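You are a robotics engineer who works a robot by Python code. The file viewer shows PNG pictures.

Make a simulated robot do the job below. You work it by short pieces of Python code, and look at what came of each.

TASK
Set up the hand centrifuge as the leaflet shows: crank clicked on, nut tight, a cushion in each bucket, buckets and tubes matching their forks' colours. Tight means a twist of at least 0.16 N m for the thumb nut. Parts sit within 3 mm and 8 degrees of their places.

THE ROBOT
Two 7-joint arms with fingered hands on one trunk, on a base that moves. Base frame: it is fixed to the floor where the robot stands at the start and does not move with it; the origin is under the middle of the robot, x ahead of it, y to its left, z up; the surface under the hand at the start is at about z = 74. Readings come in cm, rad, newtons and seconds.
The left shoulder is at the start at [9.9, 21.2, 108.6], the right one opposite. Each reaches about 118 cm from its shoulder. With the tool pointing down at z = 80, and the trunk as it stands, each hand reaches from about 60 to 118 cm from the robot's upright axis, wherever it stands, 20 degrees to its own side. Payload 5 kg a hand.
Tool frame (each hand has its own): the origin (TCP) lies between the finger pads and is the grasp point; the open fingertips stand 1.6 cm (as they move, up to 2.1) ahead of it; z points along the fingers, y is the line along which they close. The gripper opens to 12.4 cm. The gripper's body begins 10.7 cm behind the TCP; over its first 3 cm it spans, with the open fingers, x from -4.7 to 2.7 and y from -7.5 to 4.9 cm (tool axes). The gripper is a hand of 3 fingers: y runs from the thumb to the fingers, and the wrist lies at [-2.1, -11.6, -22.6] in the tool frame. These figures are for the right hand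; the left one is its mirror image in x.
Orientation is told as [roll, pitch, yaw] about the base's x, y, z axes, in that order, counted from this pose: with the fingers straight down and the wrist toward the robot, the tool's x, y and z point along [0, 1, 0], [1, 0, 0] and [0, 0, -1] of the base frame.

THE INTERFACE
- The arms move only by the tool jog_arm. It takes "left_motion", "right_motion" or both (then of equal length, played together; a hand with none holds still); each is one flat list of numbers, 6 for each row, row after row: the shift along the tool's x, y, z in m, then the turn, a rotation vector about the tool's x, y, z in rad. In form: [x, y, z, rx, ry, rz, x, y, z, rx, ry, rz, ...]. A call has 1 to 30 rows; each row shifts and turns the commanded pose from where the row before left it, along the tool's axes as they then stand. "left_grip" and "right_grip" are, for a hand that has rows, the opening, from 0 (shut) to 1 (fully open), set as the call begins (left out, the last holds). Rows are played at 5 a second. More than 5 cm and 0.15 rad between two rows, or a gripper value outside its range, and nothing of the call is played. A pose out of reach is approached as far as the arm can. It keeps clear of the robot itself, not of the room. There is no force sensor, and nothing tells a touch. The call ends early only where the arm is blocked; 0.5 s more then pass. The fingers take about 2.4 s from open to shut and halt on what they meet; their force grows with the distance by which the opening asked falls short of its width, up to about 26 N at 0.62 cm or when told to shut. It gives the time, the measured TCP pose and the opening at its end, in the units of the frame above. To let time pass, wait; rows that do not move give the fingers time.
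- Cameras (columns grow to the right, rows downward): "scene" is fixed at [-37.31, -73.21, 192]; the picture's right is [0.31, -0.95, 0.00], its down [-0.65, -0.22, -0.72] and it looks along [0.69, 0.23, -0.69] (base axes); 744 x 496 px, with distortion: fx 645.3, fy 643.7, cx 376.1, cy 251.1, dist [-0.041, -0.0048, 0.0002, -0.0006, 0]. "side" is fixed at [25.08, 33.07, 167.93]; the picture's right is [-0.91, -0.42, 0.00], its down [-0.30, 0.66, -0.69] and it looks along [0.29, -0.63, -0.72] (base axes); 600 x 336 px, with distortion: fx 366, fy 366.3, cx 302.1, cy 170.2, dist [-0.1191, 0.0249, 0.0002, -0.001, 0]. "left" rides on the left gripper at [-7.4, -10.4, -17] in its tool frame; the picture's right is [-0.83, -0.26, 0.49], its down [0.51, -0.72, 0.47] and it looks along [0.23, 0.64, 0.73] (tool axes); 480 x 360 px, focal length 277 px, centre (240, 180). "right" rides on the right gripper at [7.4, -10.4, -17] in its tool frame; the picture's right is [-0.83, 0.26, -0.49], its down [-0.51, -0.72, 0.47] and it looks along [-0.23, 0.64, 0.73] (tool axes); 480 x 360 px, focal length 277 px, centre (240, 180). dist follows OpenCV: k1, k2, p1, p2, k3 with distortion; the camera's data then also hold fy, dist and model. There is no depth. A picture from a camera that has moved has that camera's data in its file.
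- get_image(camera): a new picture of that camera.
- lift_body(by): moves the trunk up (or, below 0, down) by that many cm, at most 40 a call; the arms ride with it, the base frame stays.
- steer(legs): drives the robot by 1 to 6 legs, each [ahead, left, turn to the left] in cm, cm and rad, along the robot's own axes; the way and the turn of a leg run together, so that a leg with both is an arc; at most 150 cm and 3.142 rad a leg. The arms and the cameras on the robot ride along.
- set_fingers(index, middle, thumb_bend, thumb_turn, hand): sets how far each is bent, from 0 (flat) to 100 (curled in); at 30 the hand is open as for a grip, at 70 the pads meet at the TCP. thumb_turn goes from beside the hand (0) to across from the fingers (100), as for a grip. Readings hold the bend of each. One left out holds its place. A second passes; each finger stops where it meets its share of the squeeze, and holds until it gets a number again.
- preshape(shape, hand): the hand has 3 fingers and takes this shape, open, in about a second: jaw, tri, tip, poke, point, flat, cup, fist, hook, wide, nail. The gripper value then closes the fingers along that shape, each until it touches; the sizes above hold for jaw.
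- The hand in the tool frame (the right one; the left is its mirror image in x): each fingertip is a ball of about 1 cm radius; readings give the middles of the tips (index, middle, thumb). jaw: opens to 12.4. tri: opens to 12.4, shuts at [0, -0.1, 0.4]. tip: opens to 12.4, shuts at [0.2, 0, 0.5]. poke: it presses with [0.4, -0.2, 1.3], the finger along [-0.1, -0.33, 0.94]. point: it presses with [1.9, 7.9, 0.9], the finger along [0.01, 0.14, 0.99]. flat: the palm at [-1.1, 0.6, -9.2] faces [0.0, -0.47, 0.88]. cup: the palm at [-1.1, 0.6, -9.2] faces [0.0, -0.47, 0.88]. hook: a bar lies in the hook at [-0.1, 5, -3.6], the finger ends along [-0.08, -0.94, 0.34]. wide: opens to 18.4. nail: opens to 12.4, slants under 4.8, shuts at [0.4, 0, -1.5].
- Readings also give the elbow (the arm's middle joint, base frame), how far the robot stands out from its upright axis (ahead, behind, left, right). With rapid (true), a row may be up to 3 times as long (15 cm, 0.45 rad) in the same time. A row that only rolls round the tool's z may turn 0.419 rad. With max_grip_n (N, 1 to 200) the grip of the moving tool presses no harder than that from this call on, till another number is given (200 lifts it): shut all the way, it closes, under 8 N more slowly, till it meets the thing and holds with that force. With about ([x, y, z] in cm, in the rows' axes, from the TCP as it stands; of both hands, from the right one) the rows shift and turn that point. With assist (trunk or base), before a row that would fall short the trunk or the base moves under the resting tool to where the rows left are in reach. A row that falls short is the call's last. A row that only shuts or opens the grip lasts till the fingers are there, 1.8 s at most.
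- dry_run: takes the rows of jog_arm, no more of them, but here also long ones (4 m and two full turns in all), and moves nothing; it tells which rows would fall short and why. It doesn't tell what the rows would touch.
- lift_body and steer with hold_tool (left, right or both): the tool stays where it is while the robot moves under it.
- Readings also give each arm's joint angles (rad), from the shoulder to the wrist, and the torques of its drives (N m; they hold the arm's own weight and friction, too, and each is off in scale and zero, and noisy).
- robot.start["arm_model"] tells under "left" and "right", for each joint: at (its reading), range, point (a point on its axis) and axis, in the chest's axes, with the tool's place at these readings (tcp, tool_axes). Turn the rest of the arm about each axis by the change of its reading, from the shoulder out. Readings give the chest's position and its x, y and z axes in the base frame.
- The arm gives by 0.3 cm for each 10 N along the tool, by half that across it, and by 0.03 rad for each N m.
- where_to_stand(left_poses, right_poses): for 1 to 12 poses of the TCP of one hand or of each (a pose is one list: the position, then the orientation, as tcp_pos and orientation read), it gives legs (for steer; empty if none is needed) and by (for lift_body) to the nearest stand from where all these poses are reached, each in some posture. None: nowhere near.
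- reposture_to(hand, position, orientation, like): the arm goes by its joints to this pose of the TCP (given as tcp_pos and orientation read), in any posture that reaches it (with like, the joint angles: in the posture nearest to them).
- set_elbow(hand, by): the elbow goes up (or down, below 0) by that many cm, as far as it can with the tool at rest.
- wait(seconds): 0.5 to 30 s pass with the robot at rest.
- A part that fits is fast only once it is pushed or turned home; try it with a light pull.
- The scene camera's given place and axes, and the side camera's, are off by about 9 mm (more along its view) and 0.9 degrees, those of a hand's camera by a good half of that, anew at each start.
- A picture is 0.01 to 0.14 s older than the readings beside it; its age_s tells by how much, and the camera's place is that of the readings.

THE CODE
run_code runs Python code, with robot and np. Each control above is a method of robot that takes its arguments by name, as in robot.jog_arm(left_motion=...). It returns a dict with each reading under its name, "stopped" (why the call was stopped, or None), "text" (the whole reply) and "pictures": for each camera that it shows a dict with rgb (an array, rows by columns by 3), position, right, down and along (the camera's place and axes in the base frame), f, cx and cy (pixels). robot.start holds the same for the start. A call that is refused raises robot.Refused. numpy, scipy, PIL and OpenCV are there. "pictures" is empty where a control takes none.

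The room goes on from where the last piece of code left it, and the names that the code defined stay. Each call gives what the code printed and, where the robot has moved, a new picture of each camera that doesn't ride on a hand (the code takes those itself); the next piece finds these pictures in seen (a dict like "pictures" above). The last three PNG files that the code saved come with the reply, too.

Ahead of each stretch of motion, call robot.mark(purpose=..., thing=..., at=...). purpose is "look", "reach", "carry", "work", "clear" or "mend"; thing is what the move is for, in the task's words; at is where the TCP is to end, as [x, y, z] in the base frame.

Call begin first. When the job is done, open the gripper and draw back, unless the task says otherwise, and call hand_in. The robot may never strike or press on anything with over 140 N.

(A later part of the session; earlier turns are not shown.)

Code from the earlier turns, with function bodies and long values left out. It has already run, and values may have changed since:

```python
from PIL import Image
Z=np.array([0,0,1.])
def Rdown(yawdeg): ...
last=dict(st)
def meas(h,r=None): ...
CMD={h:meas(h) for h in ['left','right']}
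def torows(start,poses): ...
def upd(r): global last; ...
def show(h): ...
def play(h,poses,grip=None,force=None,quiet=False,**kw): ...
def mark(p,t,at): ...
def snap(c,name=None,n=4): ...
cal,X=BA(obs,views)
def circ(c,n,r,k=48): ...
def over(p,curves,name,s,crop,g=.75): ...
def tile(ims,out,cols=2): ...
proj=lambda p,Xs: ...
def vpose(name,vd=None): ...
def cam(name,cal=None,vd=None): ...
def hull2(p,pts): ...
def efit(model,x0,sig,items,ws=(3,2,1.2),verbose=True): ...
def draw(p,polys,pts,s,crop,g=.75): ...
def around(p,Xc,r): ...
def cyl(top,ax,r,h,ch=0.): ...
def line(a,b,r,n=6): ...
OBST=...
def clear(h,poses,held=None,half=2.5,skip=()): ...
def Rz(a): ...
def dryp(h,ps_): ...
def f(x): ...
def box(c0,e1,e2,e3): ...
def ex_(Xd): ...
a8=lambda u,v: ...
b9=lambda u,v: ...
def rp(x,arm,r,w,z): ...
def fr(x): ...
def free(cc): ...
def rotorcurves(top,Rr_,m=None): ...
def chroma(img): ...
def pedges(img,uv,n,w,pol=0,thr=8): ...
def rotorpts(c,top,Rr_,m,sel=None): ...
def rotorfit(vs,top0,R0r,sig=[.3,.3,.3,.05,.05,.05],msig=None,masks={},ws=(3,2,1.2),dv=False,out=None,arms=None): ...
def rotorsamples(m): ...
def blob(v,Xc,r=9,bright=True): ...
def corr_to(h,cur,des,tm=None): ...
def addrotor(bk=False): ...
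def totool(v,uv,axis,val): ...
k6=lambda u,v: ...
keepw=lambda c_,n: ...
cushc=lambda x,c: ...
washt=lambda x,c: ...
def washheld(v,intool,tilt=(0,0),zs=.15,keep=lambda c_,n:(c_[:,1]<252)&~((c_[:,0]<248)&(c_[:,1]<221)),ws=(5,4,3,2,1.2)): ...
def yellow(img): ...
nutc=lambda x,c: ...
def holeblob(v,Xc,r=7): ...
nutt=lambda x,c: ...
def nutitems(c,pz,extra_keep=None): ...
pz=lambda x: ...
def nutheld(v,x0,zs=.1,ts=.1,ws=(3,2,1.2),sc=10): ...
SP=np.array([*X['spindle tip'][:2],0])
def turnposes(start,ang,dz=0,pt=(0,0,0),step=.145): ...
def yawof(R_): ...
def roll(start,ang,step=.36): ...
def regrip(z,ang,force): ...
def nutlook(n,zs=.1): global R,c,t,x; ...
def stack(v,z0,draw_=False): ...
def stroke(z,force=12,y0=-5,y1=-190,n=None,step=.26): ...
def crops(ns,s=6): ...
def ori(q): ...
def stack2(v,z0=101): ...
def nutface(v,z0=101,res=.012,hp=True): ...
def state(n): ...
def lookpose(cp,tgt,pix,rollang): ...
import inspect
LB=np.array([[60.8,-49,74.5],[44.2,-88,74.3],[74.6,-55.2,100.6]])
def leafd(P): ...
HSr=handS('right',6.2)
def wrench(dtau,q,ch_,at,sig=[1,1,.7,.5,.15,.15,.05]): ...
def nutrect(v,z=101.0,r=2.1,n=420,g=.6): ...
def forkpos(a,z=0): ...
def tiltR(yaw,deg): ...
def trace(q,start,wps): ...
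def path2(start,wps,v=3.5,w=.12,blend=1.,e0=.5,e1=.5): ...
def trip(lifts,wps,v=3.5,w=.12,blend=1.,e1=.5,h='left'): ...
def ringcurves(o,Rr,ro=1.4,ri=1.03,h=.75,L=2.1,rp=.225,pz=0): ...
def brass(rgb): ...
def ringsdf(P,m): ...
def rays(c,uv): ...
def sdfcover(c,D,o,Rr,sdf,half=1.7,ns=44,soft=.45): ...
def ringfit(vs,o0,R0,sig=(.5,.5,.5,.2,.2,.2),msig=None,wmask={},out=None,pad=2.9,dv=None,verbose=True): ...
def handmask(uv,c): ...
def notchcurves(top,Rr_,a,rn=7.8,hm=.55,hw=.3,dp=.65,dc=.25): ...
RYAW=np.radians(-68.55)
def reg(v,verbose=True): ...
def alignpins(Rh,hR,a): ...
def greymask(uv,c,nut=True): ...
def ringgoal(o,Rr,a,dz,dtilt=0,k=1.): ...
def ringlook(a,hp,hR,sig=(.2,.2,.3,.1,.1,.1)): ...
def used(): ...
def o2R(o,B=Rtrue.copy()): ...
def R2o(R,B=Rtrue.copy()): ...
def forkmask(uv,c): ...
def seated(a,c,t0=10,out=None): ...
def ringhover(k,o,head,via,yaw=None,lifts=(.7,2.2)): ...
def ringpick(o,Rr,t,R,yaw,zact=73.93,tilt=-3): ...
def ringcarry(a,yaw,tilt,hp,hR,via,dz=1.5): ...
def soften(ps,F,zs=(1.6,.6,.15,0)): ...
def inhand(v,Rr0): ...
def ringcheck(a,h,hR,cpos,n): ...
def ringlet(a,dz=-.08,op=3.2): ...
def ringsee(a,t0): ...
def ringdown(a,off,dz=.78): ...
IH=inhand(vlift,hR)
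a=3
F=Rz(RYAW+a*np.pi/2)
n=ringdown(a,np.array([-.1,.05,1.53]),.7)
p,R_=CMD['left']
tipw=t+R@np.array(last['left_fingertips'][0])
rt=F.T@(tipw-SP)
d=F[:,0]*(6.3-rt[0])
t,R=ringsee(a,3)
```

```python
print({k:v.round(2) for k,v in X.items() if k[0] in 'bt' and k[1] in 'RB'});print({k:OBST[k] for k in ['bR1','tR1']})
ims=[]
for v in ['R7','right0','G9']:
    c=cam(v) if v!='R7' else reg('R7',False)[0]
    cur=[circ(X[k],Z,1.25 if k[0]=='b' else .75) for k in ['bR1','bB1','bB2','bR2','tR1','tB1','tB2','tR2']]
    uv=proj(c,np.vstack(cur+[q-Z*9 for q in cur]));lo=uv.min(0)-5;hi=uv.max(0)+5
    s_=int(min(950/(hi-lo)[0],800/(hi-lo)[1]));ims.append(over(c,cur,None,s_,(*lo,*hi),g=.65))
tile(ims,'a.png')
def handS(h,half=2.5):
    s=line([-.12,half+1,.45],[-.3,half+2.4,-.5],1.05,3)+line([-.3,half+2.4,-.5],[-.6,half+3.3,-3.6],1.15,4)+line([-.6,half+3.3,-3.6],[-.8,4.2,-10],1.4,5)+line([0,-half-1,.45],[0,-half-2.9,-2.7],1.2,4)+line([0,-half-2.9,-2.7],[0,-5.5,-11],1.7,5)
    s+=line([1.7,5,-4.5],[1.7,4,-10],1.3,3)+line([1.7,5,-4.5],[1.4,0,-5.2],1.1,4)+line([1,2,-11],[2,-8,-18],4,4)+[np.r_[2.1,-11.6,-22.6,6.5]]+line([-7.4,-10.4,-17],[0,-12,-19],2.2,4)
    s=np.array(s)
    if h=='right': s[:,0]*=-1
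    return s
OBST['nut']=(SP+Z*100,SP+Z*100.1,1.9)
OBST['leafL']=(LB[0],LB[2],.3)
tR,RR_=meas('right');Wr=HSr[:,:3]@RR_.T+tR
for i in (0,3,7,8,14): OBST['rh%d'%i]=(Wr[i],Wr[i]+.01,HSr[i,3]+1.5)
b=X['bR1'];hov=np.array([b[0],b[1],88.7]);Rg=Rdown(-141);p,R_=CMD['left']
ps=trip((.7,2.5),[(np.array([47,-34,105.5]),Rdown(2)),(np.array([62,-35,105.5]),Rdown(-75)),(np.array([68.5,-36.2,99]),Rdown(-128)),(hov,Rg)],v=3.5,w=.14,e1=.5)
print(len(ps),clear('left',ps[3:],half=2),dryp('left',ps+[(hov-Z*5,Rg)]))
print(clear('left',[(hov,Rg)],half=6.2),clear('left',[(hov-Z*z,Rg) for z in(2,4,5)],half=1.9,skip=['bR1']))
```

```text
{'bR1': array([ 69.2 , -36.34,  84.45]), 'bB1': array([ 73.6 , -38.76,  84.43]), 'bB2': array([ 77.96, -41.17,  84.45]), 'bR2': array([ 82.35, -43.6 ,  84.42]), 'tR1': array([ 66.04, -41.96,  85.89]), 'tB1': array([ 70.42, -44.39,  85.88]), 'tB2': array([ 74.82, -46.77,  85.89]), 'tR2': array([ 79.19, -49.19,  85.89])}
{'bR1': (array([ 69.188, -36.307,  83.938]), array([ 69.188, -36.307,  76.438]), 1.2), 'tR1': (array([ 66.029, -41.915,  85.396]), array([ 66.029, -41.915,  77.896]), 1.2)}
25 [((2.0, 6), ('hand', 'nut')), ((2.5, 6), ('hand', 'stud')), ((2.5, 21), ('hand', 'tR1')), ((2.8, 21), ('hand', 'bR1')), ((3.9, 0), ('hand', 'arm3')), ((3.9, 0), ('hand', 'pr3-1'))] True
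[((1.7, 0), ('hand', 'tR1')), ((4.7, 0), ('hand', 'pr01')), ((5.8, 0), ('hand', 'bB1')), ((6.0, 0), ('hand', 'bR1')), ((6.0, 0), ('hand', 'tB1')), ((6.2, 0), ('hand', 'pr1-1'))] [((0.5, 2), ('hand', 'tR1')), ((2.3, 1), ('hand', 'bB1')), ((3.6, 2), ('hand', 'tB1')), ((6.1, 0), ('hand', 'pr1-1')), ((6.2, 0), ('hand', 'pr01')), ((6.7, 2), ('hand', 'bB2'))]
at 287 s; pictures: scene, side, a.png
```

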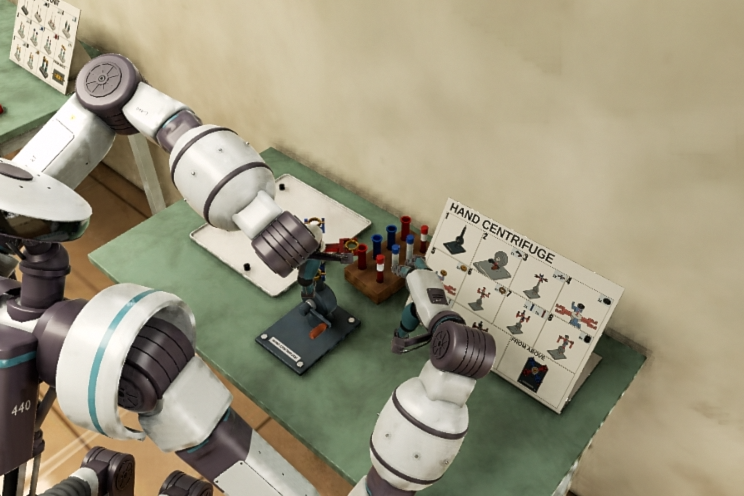

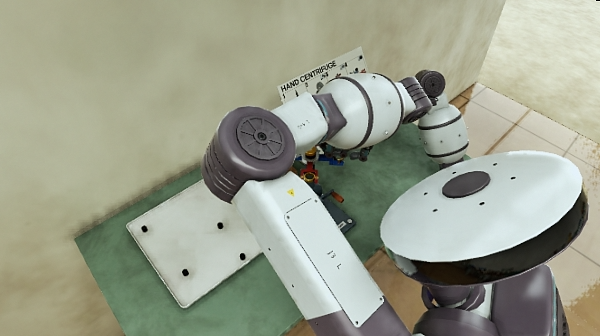

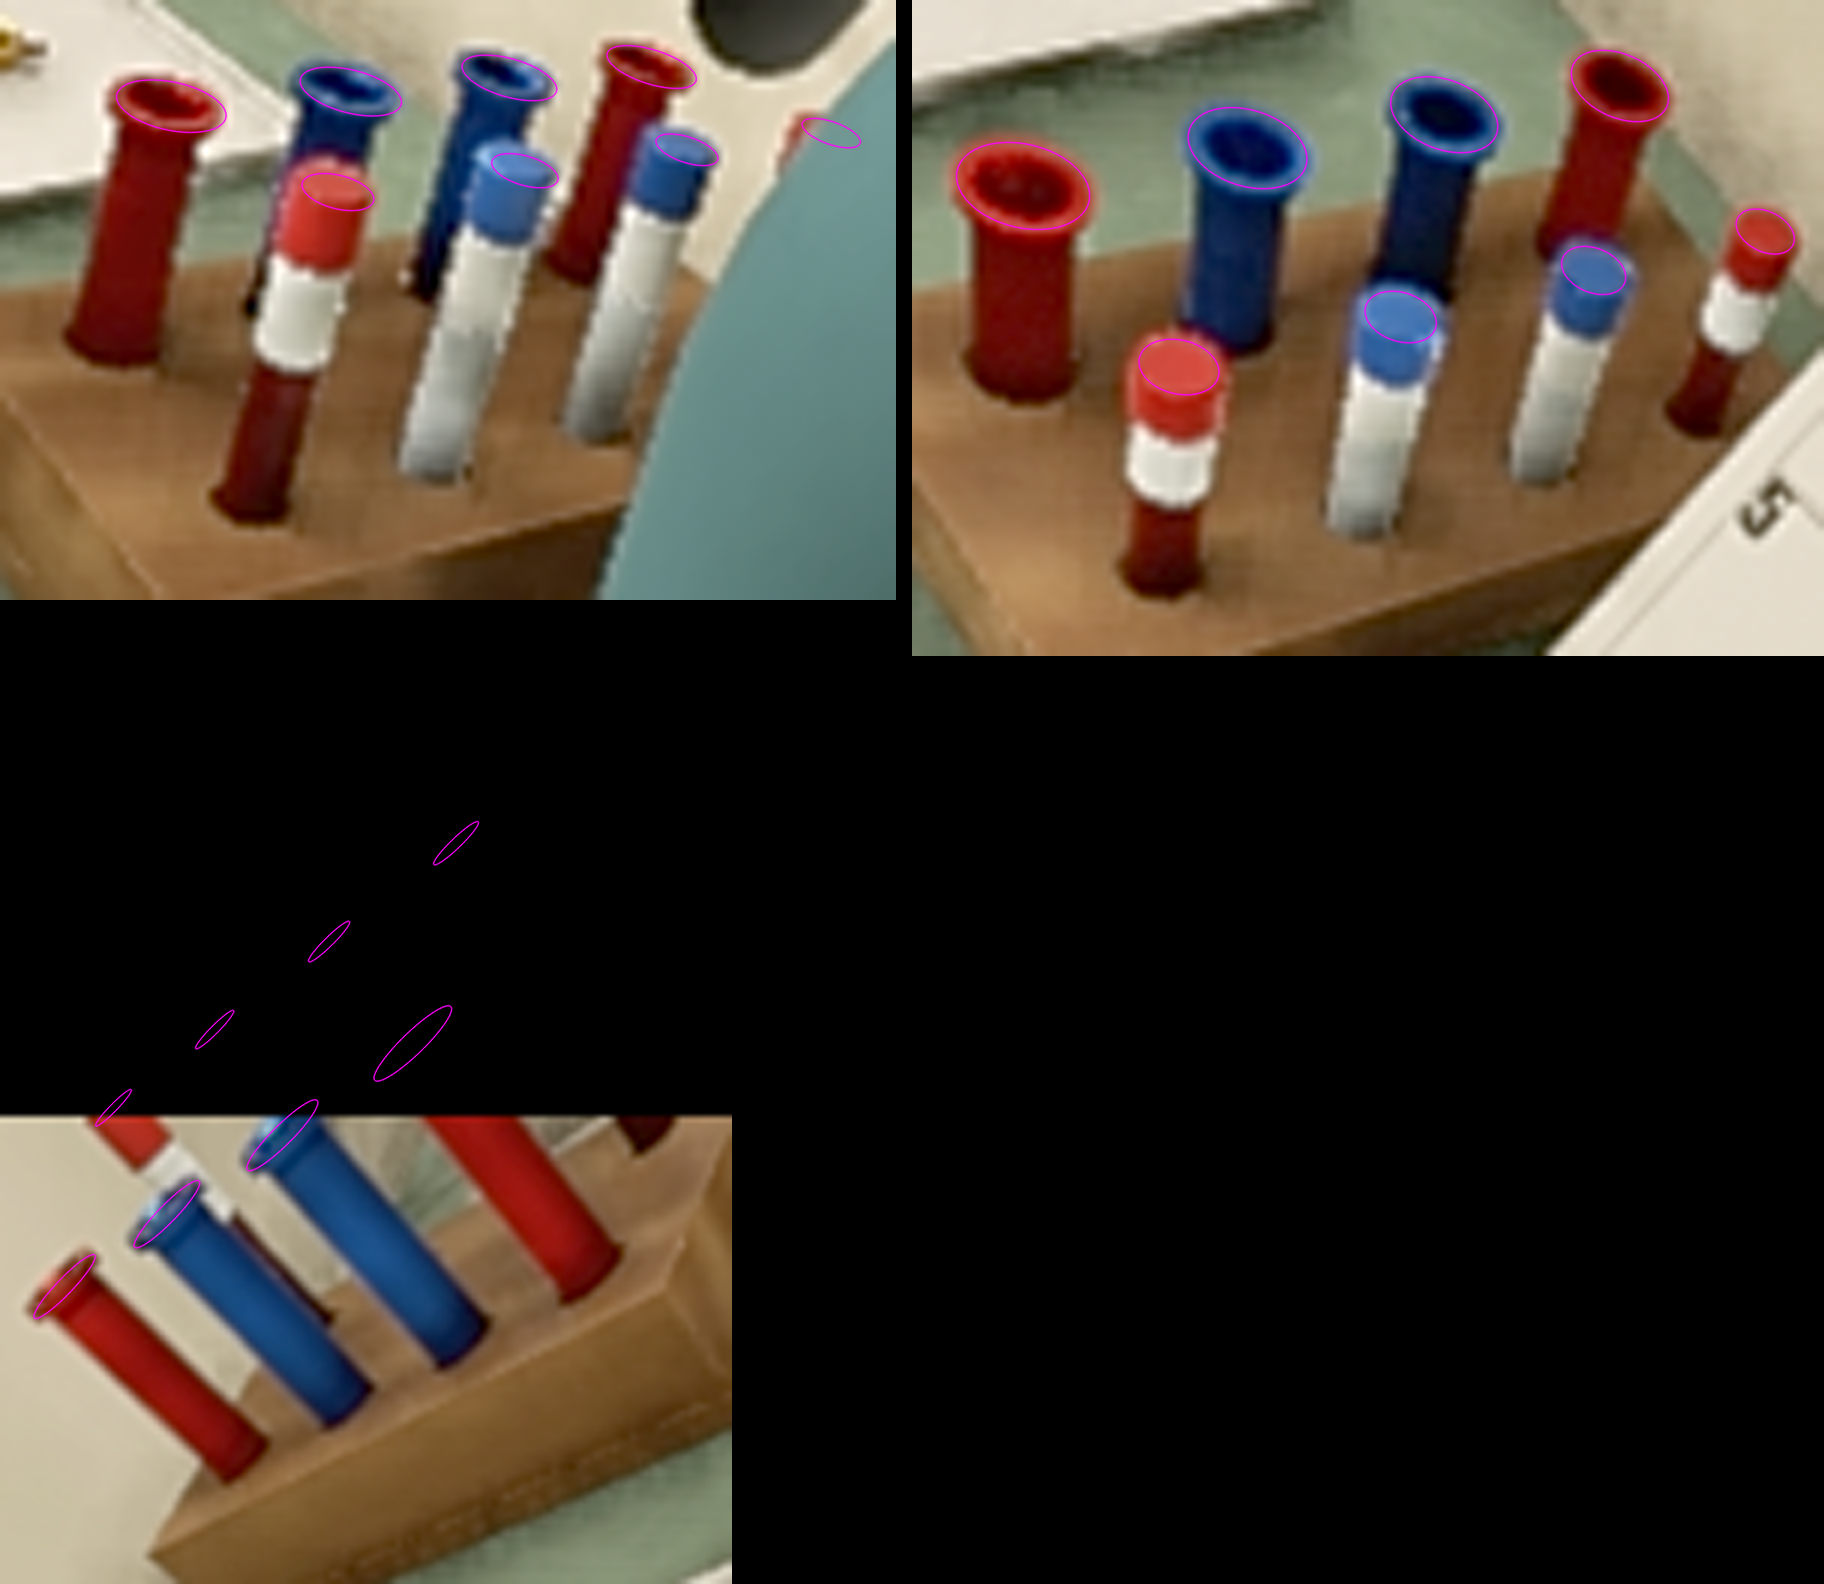

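```python
for k in ['tR1','tB1','tB2','tR2']: OBST[k]=(X[k]-Z*.5,X[k]-Z*8,.9)
Rg=Rdown(-144);hov=np.array([b[0],b[1],88.7])
ps=trip((.7,2.5),[(np.array([47,-34,105.8]),Rdown(2)),(np.array([62,-35,105.8]),Rdown(-75)),(np.array([68.5,-36.2,99]),Rdown(-130)),(hov,Rg)],v=3.5,w=.14,e1=.5)
if dryp('left',ps):
    mark('reach','red bucket',hov-Z*4.7)
    play('left',ps)
    upd(robot.preshape(shape='tip',hand='left'));show('left')
    snap('left','B0',n=6);snap('right','RB0',n=10)
    c=cam('B0');cur=[circ(X[k],Z,1.25 if k[0]=='b' else .75) for k in ['bR1','bB1','bB2','bR2','tR1','tB1','tB2','tR2']]
    cR,_=reg('RB0')
    tile([over(c,cur,None,2,(0,0,480,360)),over(c,[],None,8,around(c,b-Z*3,45),g=.6),over(cR,[],None,3,(0,0,320,240),g=.65)],'a.png')
```

```text
Traceback (most recent call last):
  File "code138", line 7, in <module>
    play('left',ps)
    ~~~~^^^^^^^^^^^
  File "code10", line 17, in play
    r=upd(robot.jog_arm(**a));CMD[h]=(np.array(ch[-1][0]),ch[-1][1])
          ~~~~~~~~~~~~~^^^^^
Refused: row 7 steps farther than a row can; nothing moved
at 287 s; pictures: scene, side
```

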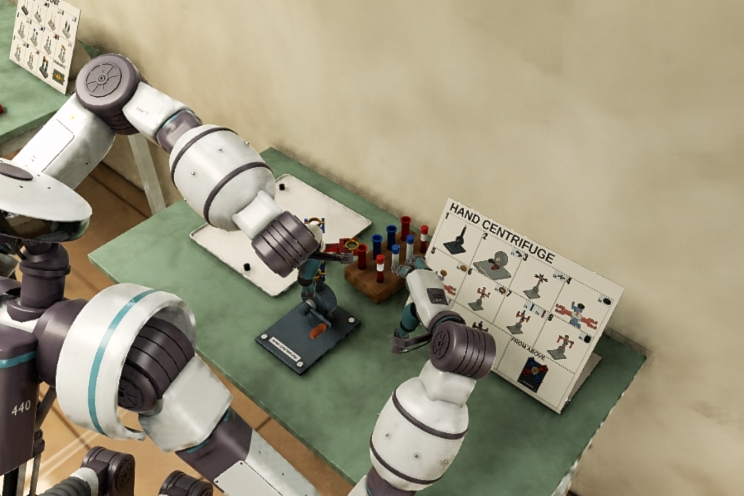

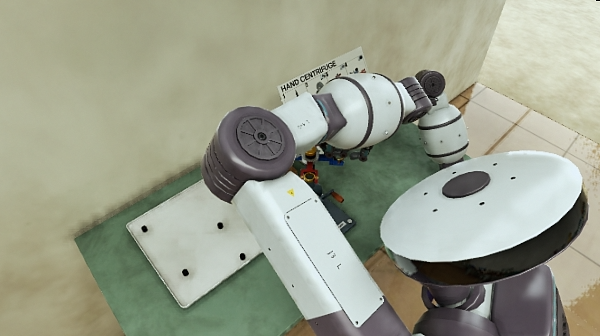

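```python
exec(inspect.getsource(path2).replace('120','480'))
ps=trip((.7,2.5),[(np.array([47,-34,105.8]),Rdown(2)),(np.array([62,-35,105.8]),Rdown(-75)),(np.array([68.5,-36.2,99]),Rdown(-130)),(hov,Rg)],v=3.5,w=.138,e1=.5)
rw=torows(CMD['left'],ps);print(len(ps),np.linalg.norm(rw[:,3:],axis=1).max(),np.linalg.norm(rw[:,:3],axis=1).max())
if dryp('left',ps):
    mark('reach','red bucket',hov-Z*4.7)
    play('left',ps)
    upd(robot.preshape(shape='tip',hand='left'));show('left')
    snap('left','B0',n=6);snap('right','RB0',n=10)
    c=cam('B0');cur=[circ(X[k],Z,1.25 if k[0]=='b' else .75) for k in ['bR1','bB1','bB2','bR2','tR1','tB1','tB2','tR2']]
    cR,_=reg('RB0')
    tile([over(c,cur,None,2,(0,0,480,360)),over(c,[],None,8,around(c,b-Z*3,45),g=.6),over(cR,[],None,3,(0,0,320,240),g=.65)],'a.png')
```

```text
25 0.13843491356538448 0.03351438124853643
left t 292.4 pos [ 69.12 -36.35  88.8 ] err [-0.08  -0.006  0.1  ] rot err deg [-0.261  0.165 -0.041] w 3.19 
  tips [[-0.45, 2.62, -1.42], [1.28, -0.42, -5.61], [-0.12, -2.64, -1.6]] bend [71.0, 93.0, 50.0, 100.0] 
  q [2.199, -0.257, -1.489, 0.808, 2.157, -1.543, -1.442] elb [55.25, 5.41, 109.29] chest [8.22, -0.02, 109.87] 
  tau [41.32, -3.93, 19.94, -0.55, 1.53, 0.14, 0.2]
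left t 293.3 pos [ 69.14 -36.36  88.84] err [-0.06  -0.016  0.14 ] rot err deg [-0.173 -0.055  0.188] w 11.27 
  tips [[0.03, 7.03, 0.34], [1.28, -0.42, -5.61], [-0.16, -7.09, 0.29]] bend [31.0, 93.0, 33.0, 97.0] 
  q [2.199, -0.255, -1.489, 0.81, 2.155, -1.543, -1.438] elb [55.25, 5.41, 109.29] chest [8.21, -0.03, 109.87] 
  tau [43.8, -5.8, 20.82, -0.42, 1.54, -0.17, 0.25]
RB0 rotor [ 52.309 -31.92   98.795] tilt deg [ 0.18  -0.084] yaw -68.66774574049663 sd [0.062 0.061 0.021] [0.055 0.085 0.14 ] n [np.int64(204)] rest [0.007] res 0.21402253908389204
at 293 s; pictures: scene, side, a.png
```

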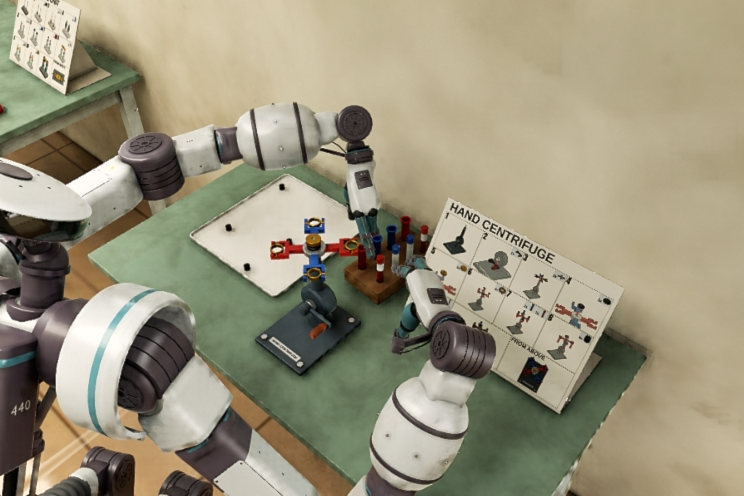

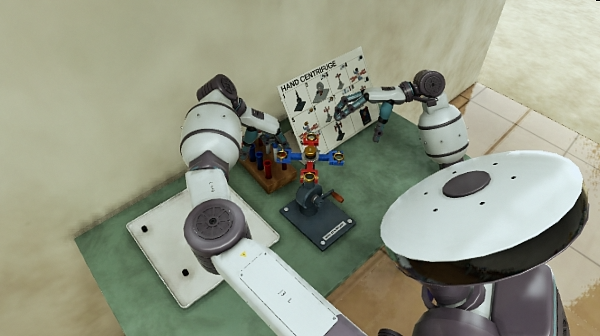

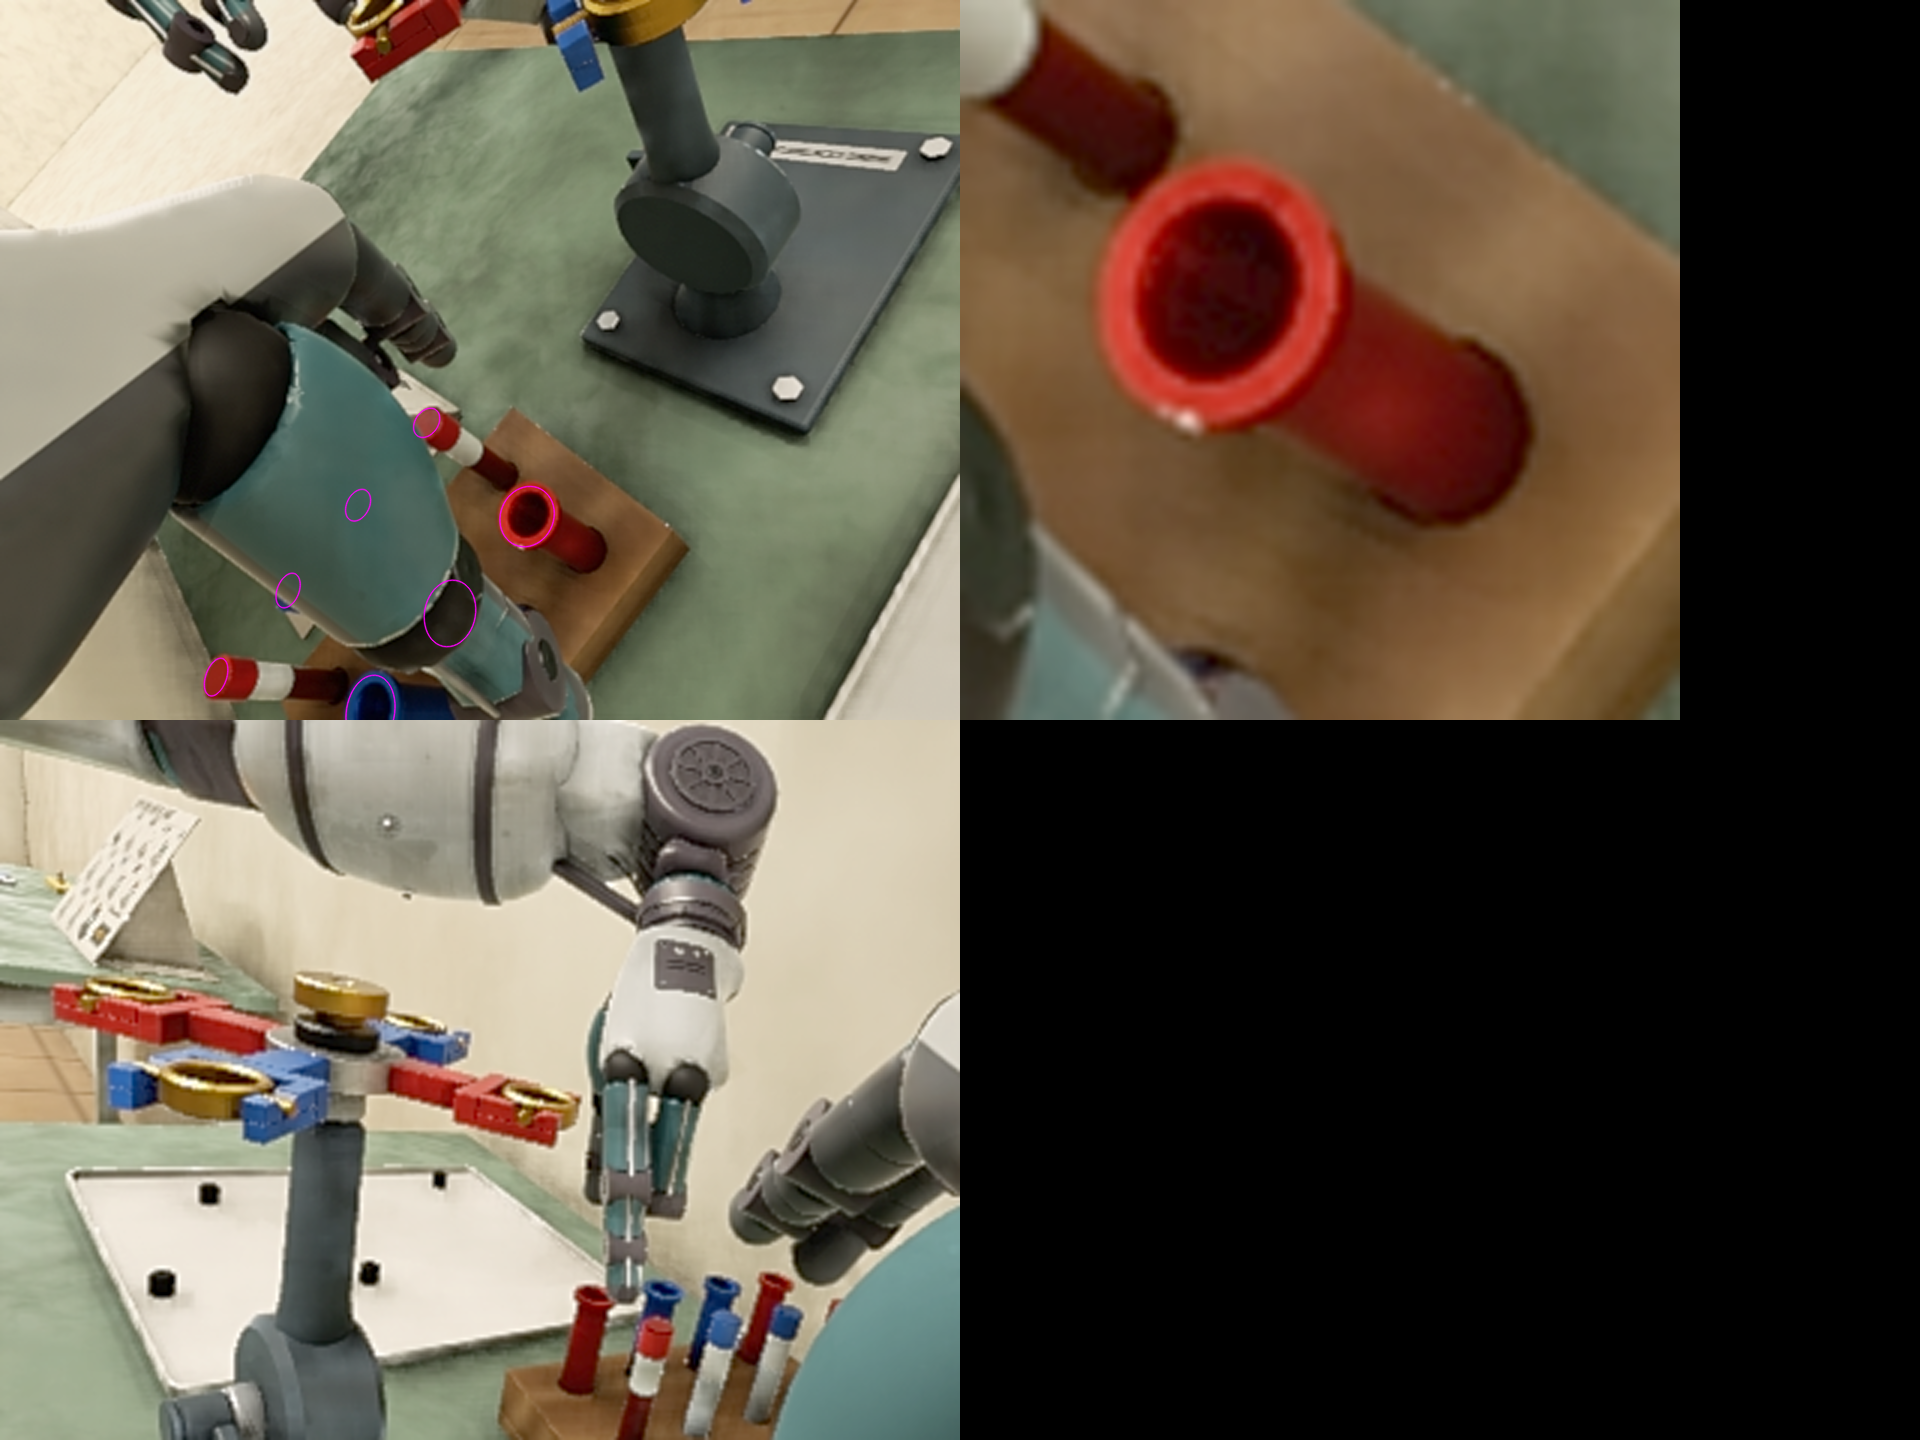

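```python
def sidelines(c,p0,p1,r):
    ax=(p1-p0)/np.linalg.norm(p1-p0);out=[]
    for s in(1,-1):
        pts=[]
        for q in(p0,p1):
            d=c['position']-q;d=d-ax*(d@ax);D=np.linalg.norm(d);d/=D;e=np.cross(ax,d);k=r/D
            pts.append(q+r*(k*d+s*np.sqrt(1-k*k)*e))
        uv=proj(c,np.linspace(pts[0],pts[1],8));out.append(uv)
    return out
c=cam('B0')
def bitems(c):
    top=lambda x:np.array([x[0],x[1],84.45])
    return [dict(cam=c,curve=lambda x,c:hull2(c,cyl(top(x),Z,x[2],x[3],.05)),pol=0),
            dict(cam=c,curve=lambda x,c:ori(proj(c,circ(top(x),Z,x[4]))),pol=0),
            dict(cam=c,curve=lambda x,c:sidelines(c,top(x)-Z*2.8,top(x)-Z*5.5,x[5])[0],pol=0),
            dict(cam=c,curve=lambda x,c:sidelines(c,top(x)-Z*2.8,top(x)-Z*5.5,x[5])[1],pol=0)]
its=bitems(c);x,Es=efit(None,[*b[:2],1.28,.3,.85,.95],[.3,.3,.1,.15,.1,.1],its)
Image.fromarray(draw(c,[it['curve'](x,c) for it in its],Es,12,around(c,b-Z*3,40),g=.6)).save('a.png')
t,R=vpose('B0');print(R.T@(np.array([x[0],x[1],84.45])-t),t-CMD['left'][0])
```

```text
fit [ 69.115 -36.296   1.347  -0.003   0.957   0.993] 
 sd [0.004 0.005 0.006 0.022 0.004 0.01 ] n [97, 69, 13, 13] med res 0.1022511302451917
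[-0.007  0.001  4.367] [-0.08   0.051  0.117]
at 293 s; pictures: a.png
```

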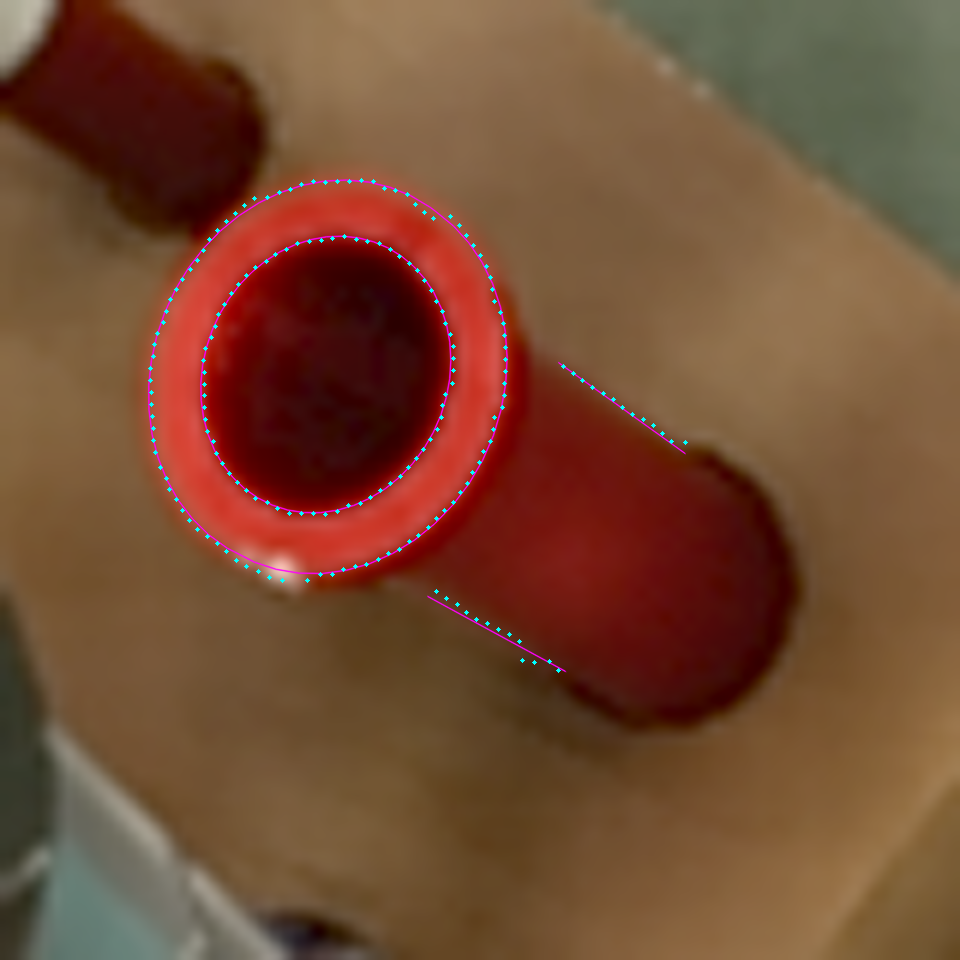

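```python
BK=dict(rf=1.35,tf=.3,rb=.98,ri=.96)
bt=np.array([x[0],x[1],84.45]);err=t-CMD['left'][0];Rg=CMD['left'][1]
pg=bt-(Rg@[-.1,-.1,0])-err*[1,1,0];pg[2]=83.7-.1
zs=[88.5,88.1,87.6,87.1,86.6,86.0,85.3,84.6,84.0,83.7,pg[2]]
play('left',[(np.array([pg[0],pg[1],z]),Rg) for z in zs],grip=3.6/12.4,force=200)
snap('left','B1',n=6);c=cam('B1');t,R=vpose('B1')
print('bucket in tool',R.T@(bt-t))
cur=[circ(bt,Z,1.35),circ(bt,Z,.96)]
tile([over(c,cur,None,8,(190,180,310,290),g=.6),over(c,[],None,2,(0,0,480,360))],'a.png')
```

```text
left t 295.7 pos [ 69.24 -36.56  83.65] err [ 0.068 -0.073  0.05 ] rot err deg [-0.173 -0.055  0.188] w 3.58 
  tips [[-0.09, 2.8, 0.56], [1.33, -0.43, -5.61], [-0.08, -2.96, 0.38]] bend [58.0, 93.0, 59.0, 100.0] 
  q [2.147, -0.26, -1.525, 0.801, 2.135, -1.501, -1.473] elb [55.16, 5.39, 106.11] chest [8.38, 0.09, 109.75] 
  tau [41.84, -7.76, 21.02, -1.2, 1.53, 0.0, 0.23]
bucket in tool [-0.224 -0.034 -0.751]
at 296 s; pictures: scene, side, a.png
```

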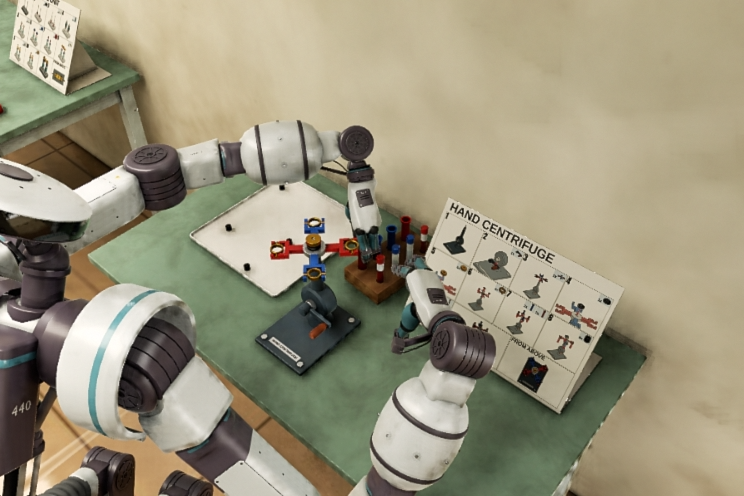

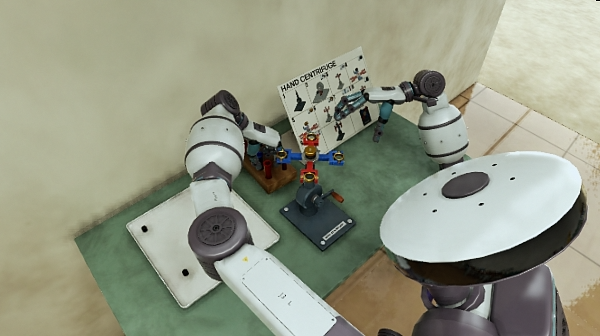

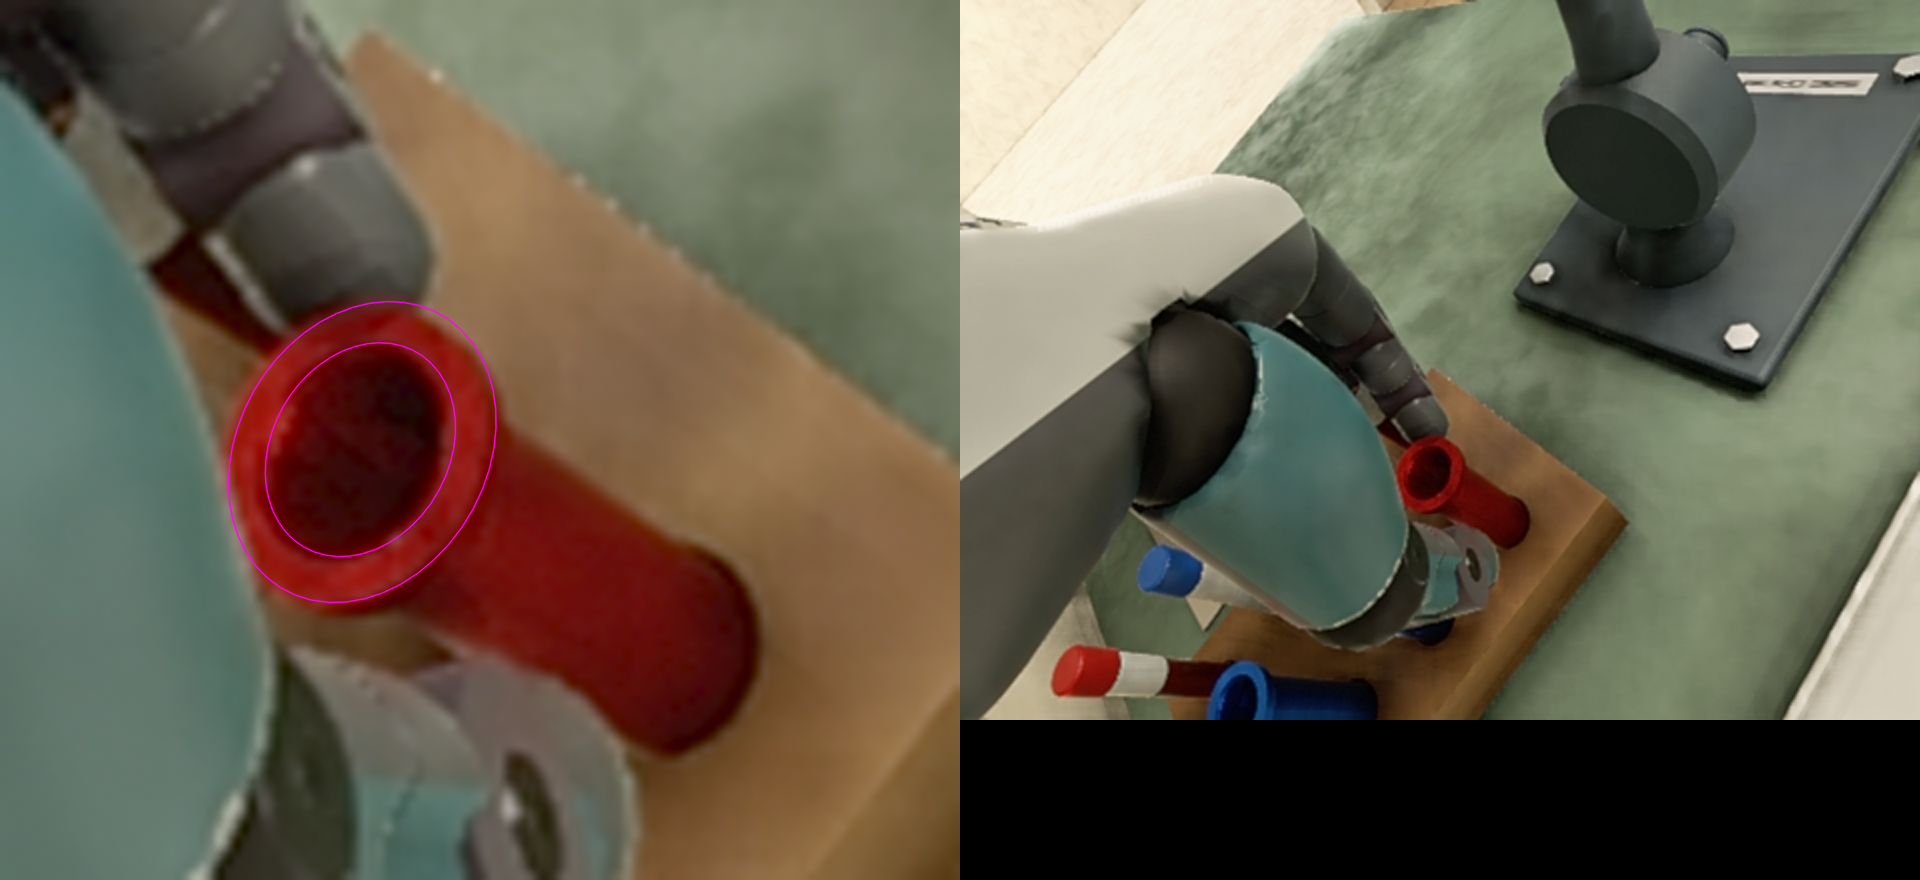

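```python
p,Rg=CMD['left'];p=p+Rg@[-.05,0,0]
play('left',[(p,Rg)]*7,grip=0,force=7)
snap('left','B2',n=4)
a=0;F=Rz(RYAW+a*np.pi/2);Rp=Rdown(-130);tp=forkpos(a,110.2)-(Rp@[-.1,-.1,0])
ps=trip((.5,1.5,2.8,4.4),[(p+Z*19,Rg),(np.array([64,-37.3,111.5]),Rdown(-135)),(tp+Z*.8,Rp),(tp,Rp)],v=3,w=.1,e1=.3)
held=[[-.1,-.1,z,1.0] for z in (2,4,6,8.5)]
print(len(ps),clear('left',ps[5:],held=held,half=1,skip=['bR1']),dryp('left',ps+[(tp-Z*9,Rp)]))
over(cam('B2'),[],'a.png',8,(190,180,310,290),g=.6)
```

```text
left t 298.1 pos [ 69.25 -36.32  83.65] err [0.107 0.126 0.05 ] rot err deg [-0.24   0.038  0.188] w 1.3 
  tips [[-0.19, 1.68, 0.53], [1.4, -0.3, -7.11], [0.06, -1.96, 0.43]] bend [63.0, 100.0, 65.0, 100.0] 
  q [2.145, -0.257, -1.524, 0.806, 2.135, -1.501, -1.471] elb [55.16, 5.45, 106.13] chest [8.38, 0.09, 109.75] 
  tau [42.65, -5.56, 19.8, -0.69, 1.47, -0.15, 0.09]
17 [((2.3, 11), ('held', 'arm0')), ((2.3, 11), ('held', 'pr0-1')), ((2.3, 11), ('held', 'pr01')), ((2.5, 11), ('held', 'bar0')), ((2.9, 0), ('held', 'bB1')), ((4.6, 0), ('held', 'tR1'))] True
at 298 s; pictures: scene, side, a.png
```

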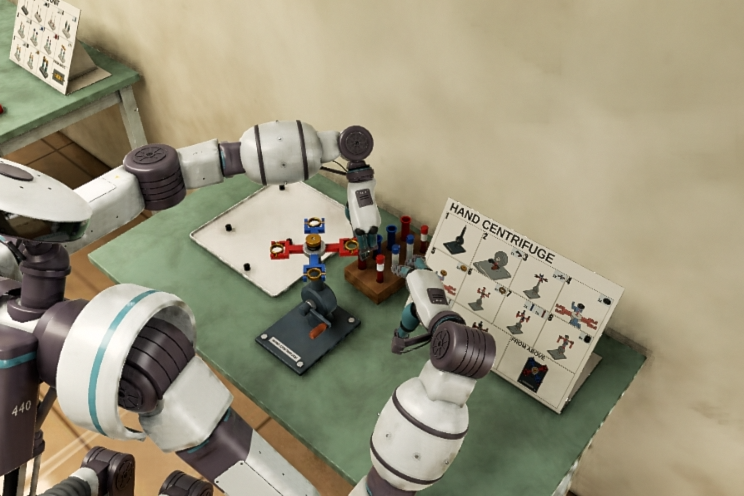

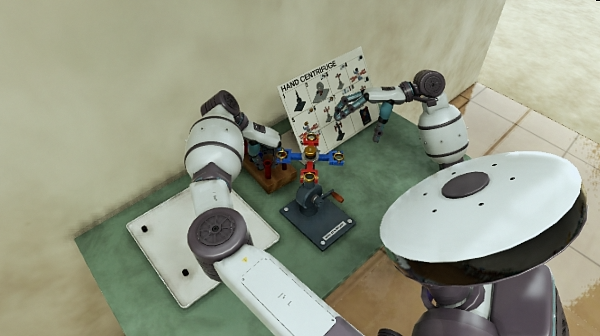

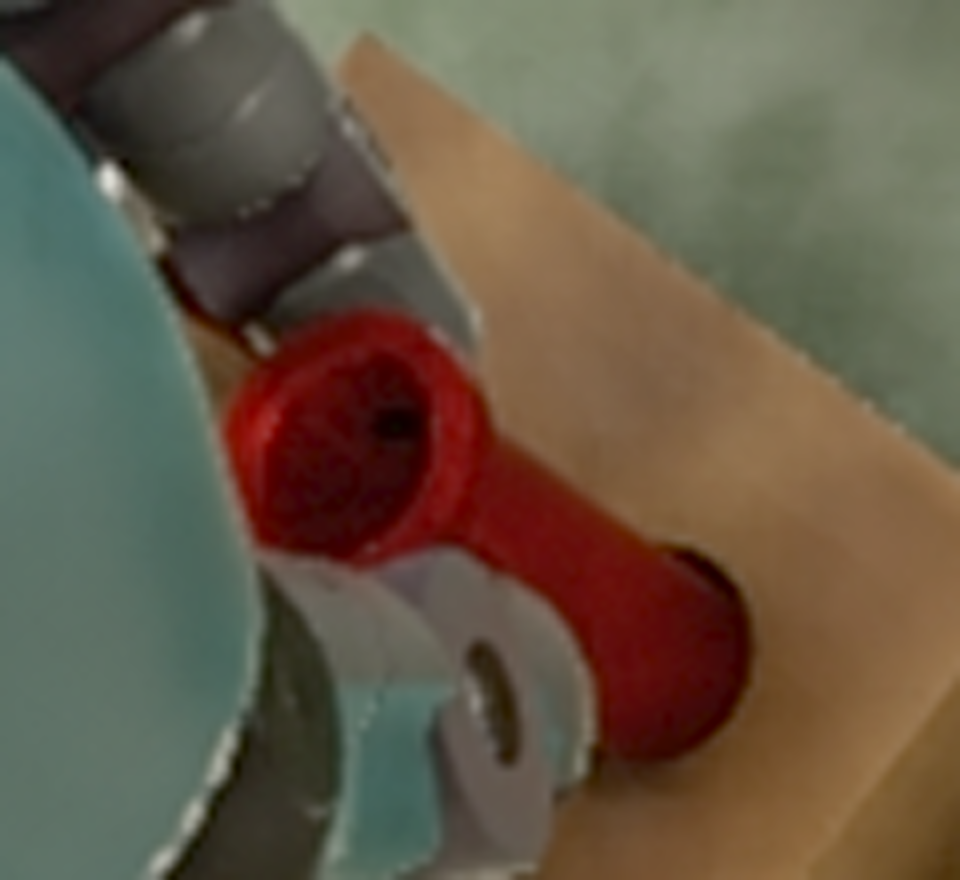

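```python
mark('carry','red bucket',tp-Z*9.5)
play('left',ps)
snap('left','B3',n=6);snap('right','RB3',n=10)
cL,(t,R)=reg('B3');cR,_=reg('RB3')
tile([over(cL,[],None,2,(0,0,480,360),g=.65),over(cL,[],None,7,(200,195,330,310),g=.6),over(cR,[],None,4,(0,0,240,180),g=.65)],'a.png')
```

```text
left t 302.0 pos [ 55.29 -39.16 110.42] err [-0.019 -0.047  0.22 ] rot err deg [-0.044  0.037  0.225] w 1.29 
  tips [[-0.19, 1.68, 0.53], [1.4, -0.3, -7.11], [-0.14, -2.04, 0.43]] bend [63.0, 100.0, 65.0, 100.0] 
  q [2.52, -0.15, -1.433, 1.215, 2.325, -1.328, -0.866] elb [54.32, 10.32, 123.57] chest [8.38, 0.04, 109.76] 
  tau [36.29, 2.02, 25.38, -5.54, 1.43, 0.55, -0.01]
B3 rotor [ 52.323 -31.689  98.826] tilt deg [0.01  0.011] yaw -68.32604221083544 sd [0.005 0.005 0.022] [0.103 0.1   0.036] n [np.int64(341)] rest [-0.248] res 0.28244330906568277
RB3 rotor [ 52.422 -31.8    98.692] tilt deg [0.068 0.065] yaw -69.42268164895769 sd [0.068 0.061 0.023] [0.058 0.09  0.198] n [np.int64(194)] rest [0.002] res 0.22160952932713918
at 302 s; pictures: scene, side, a.png
```

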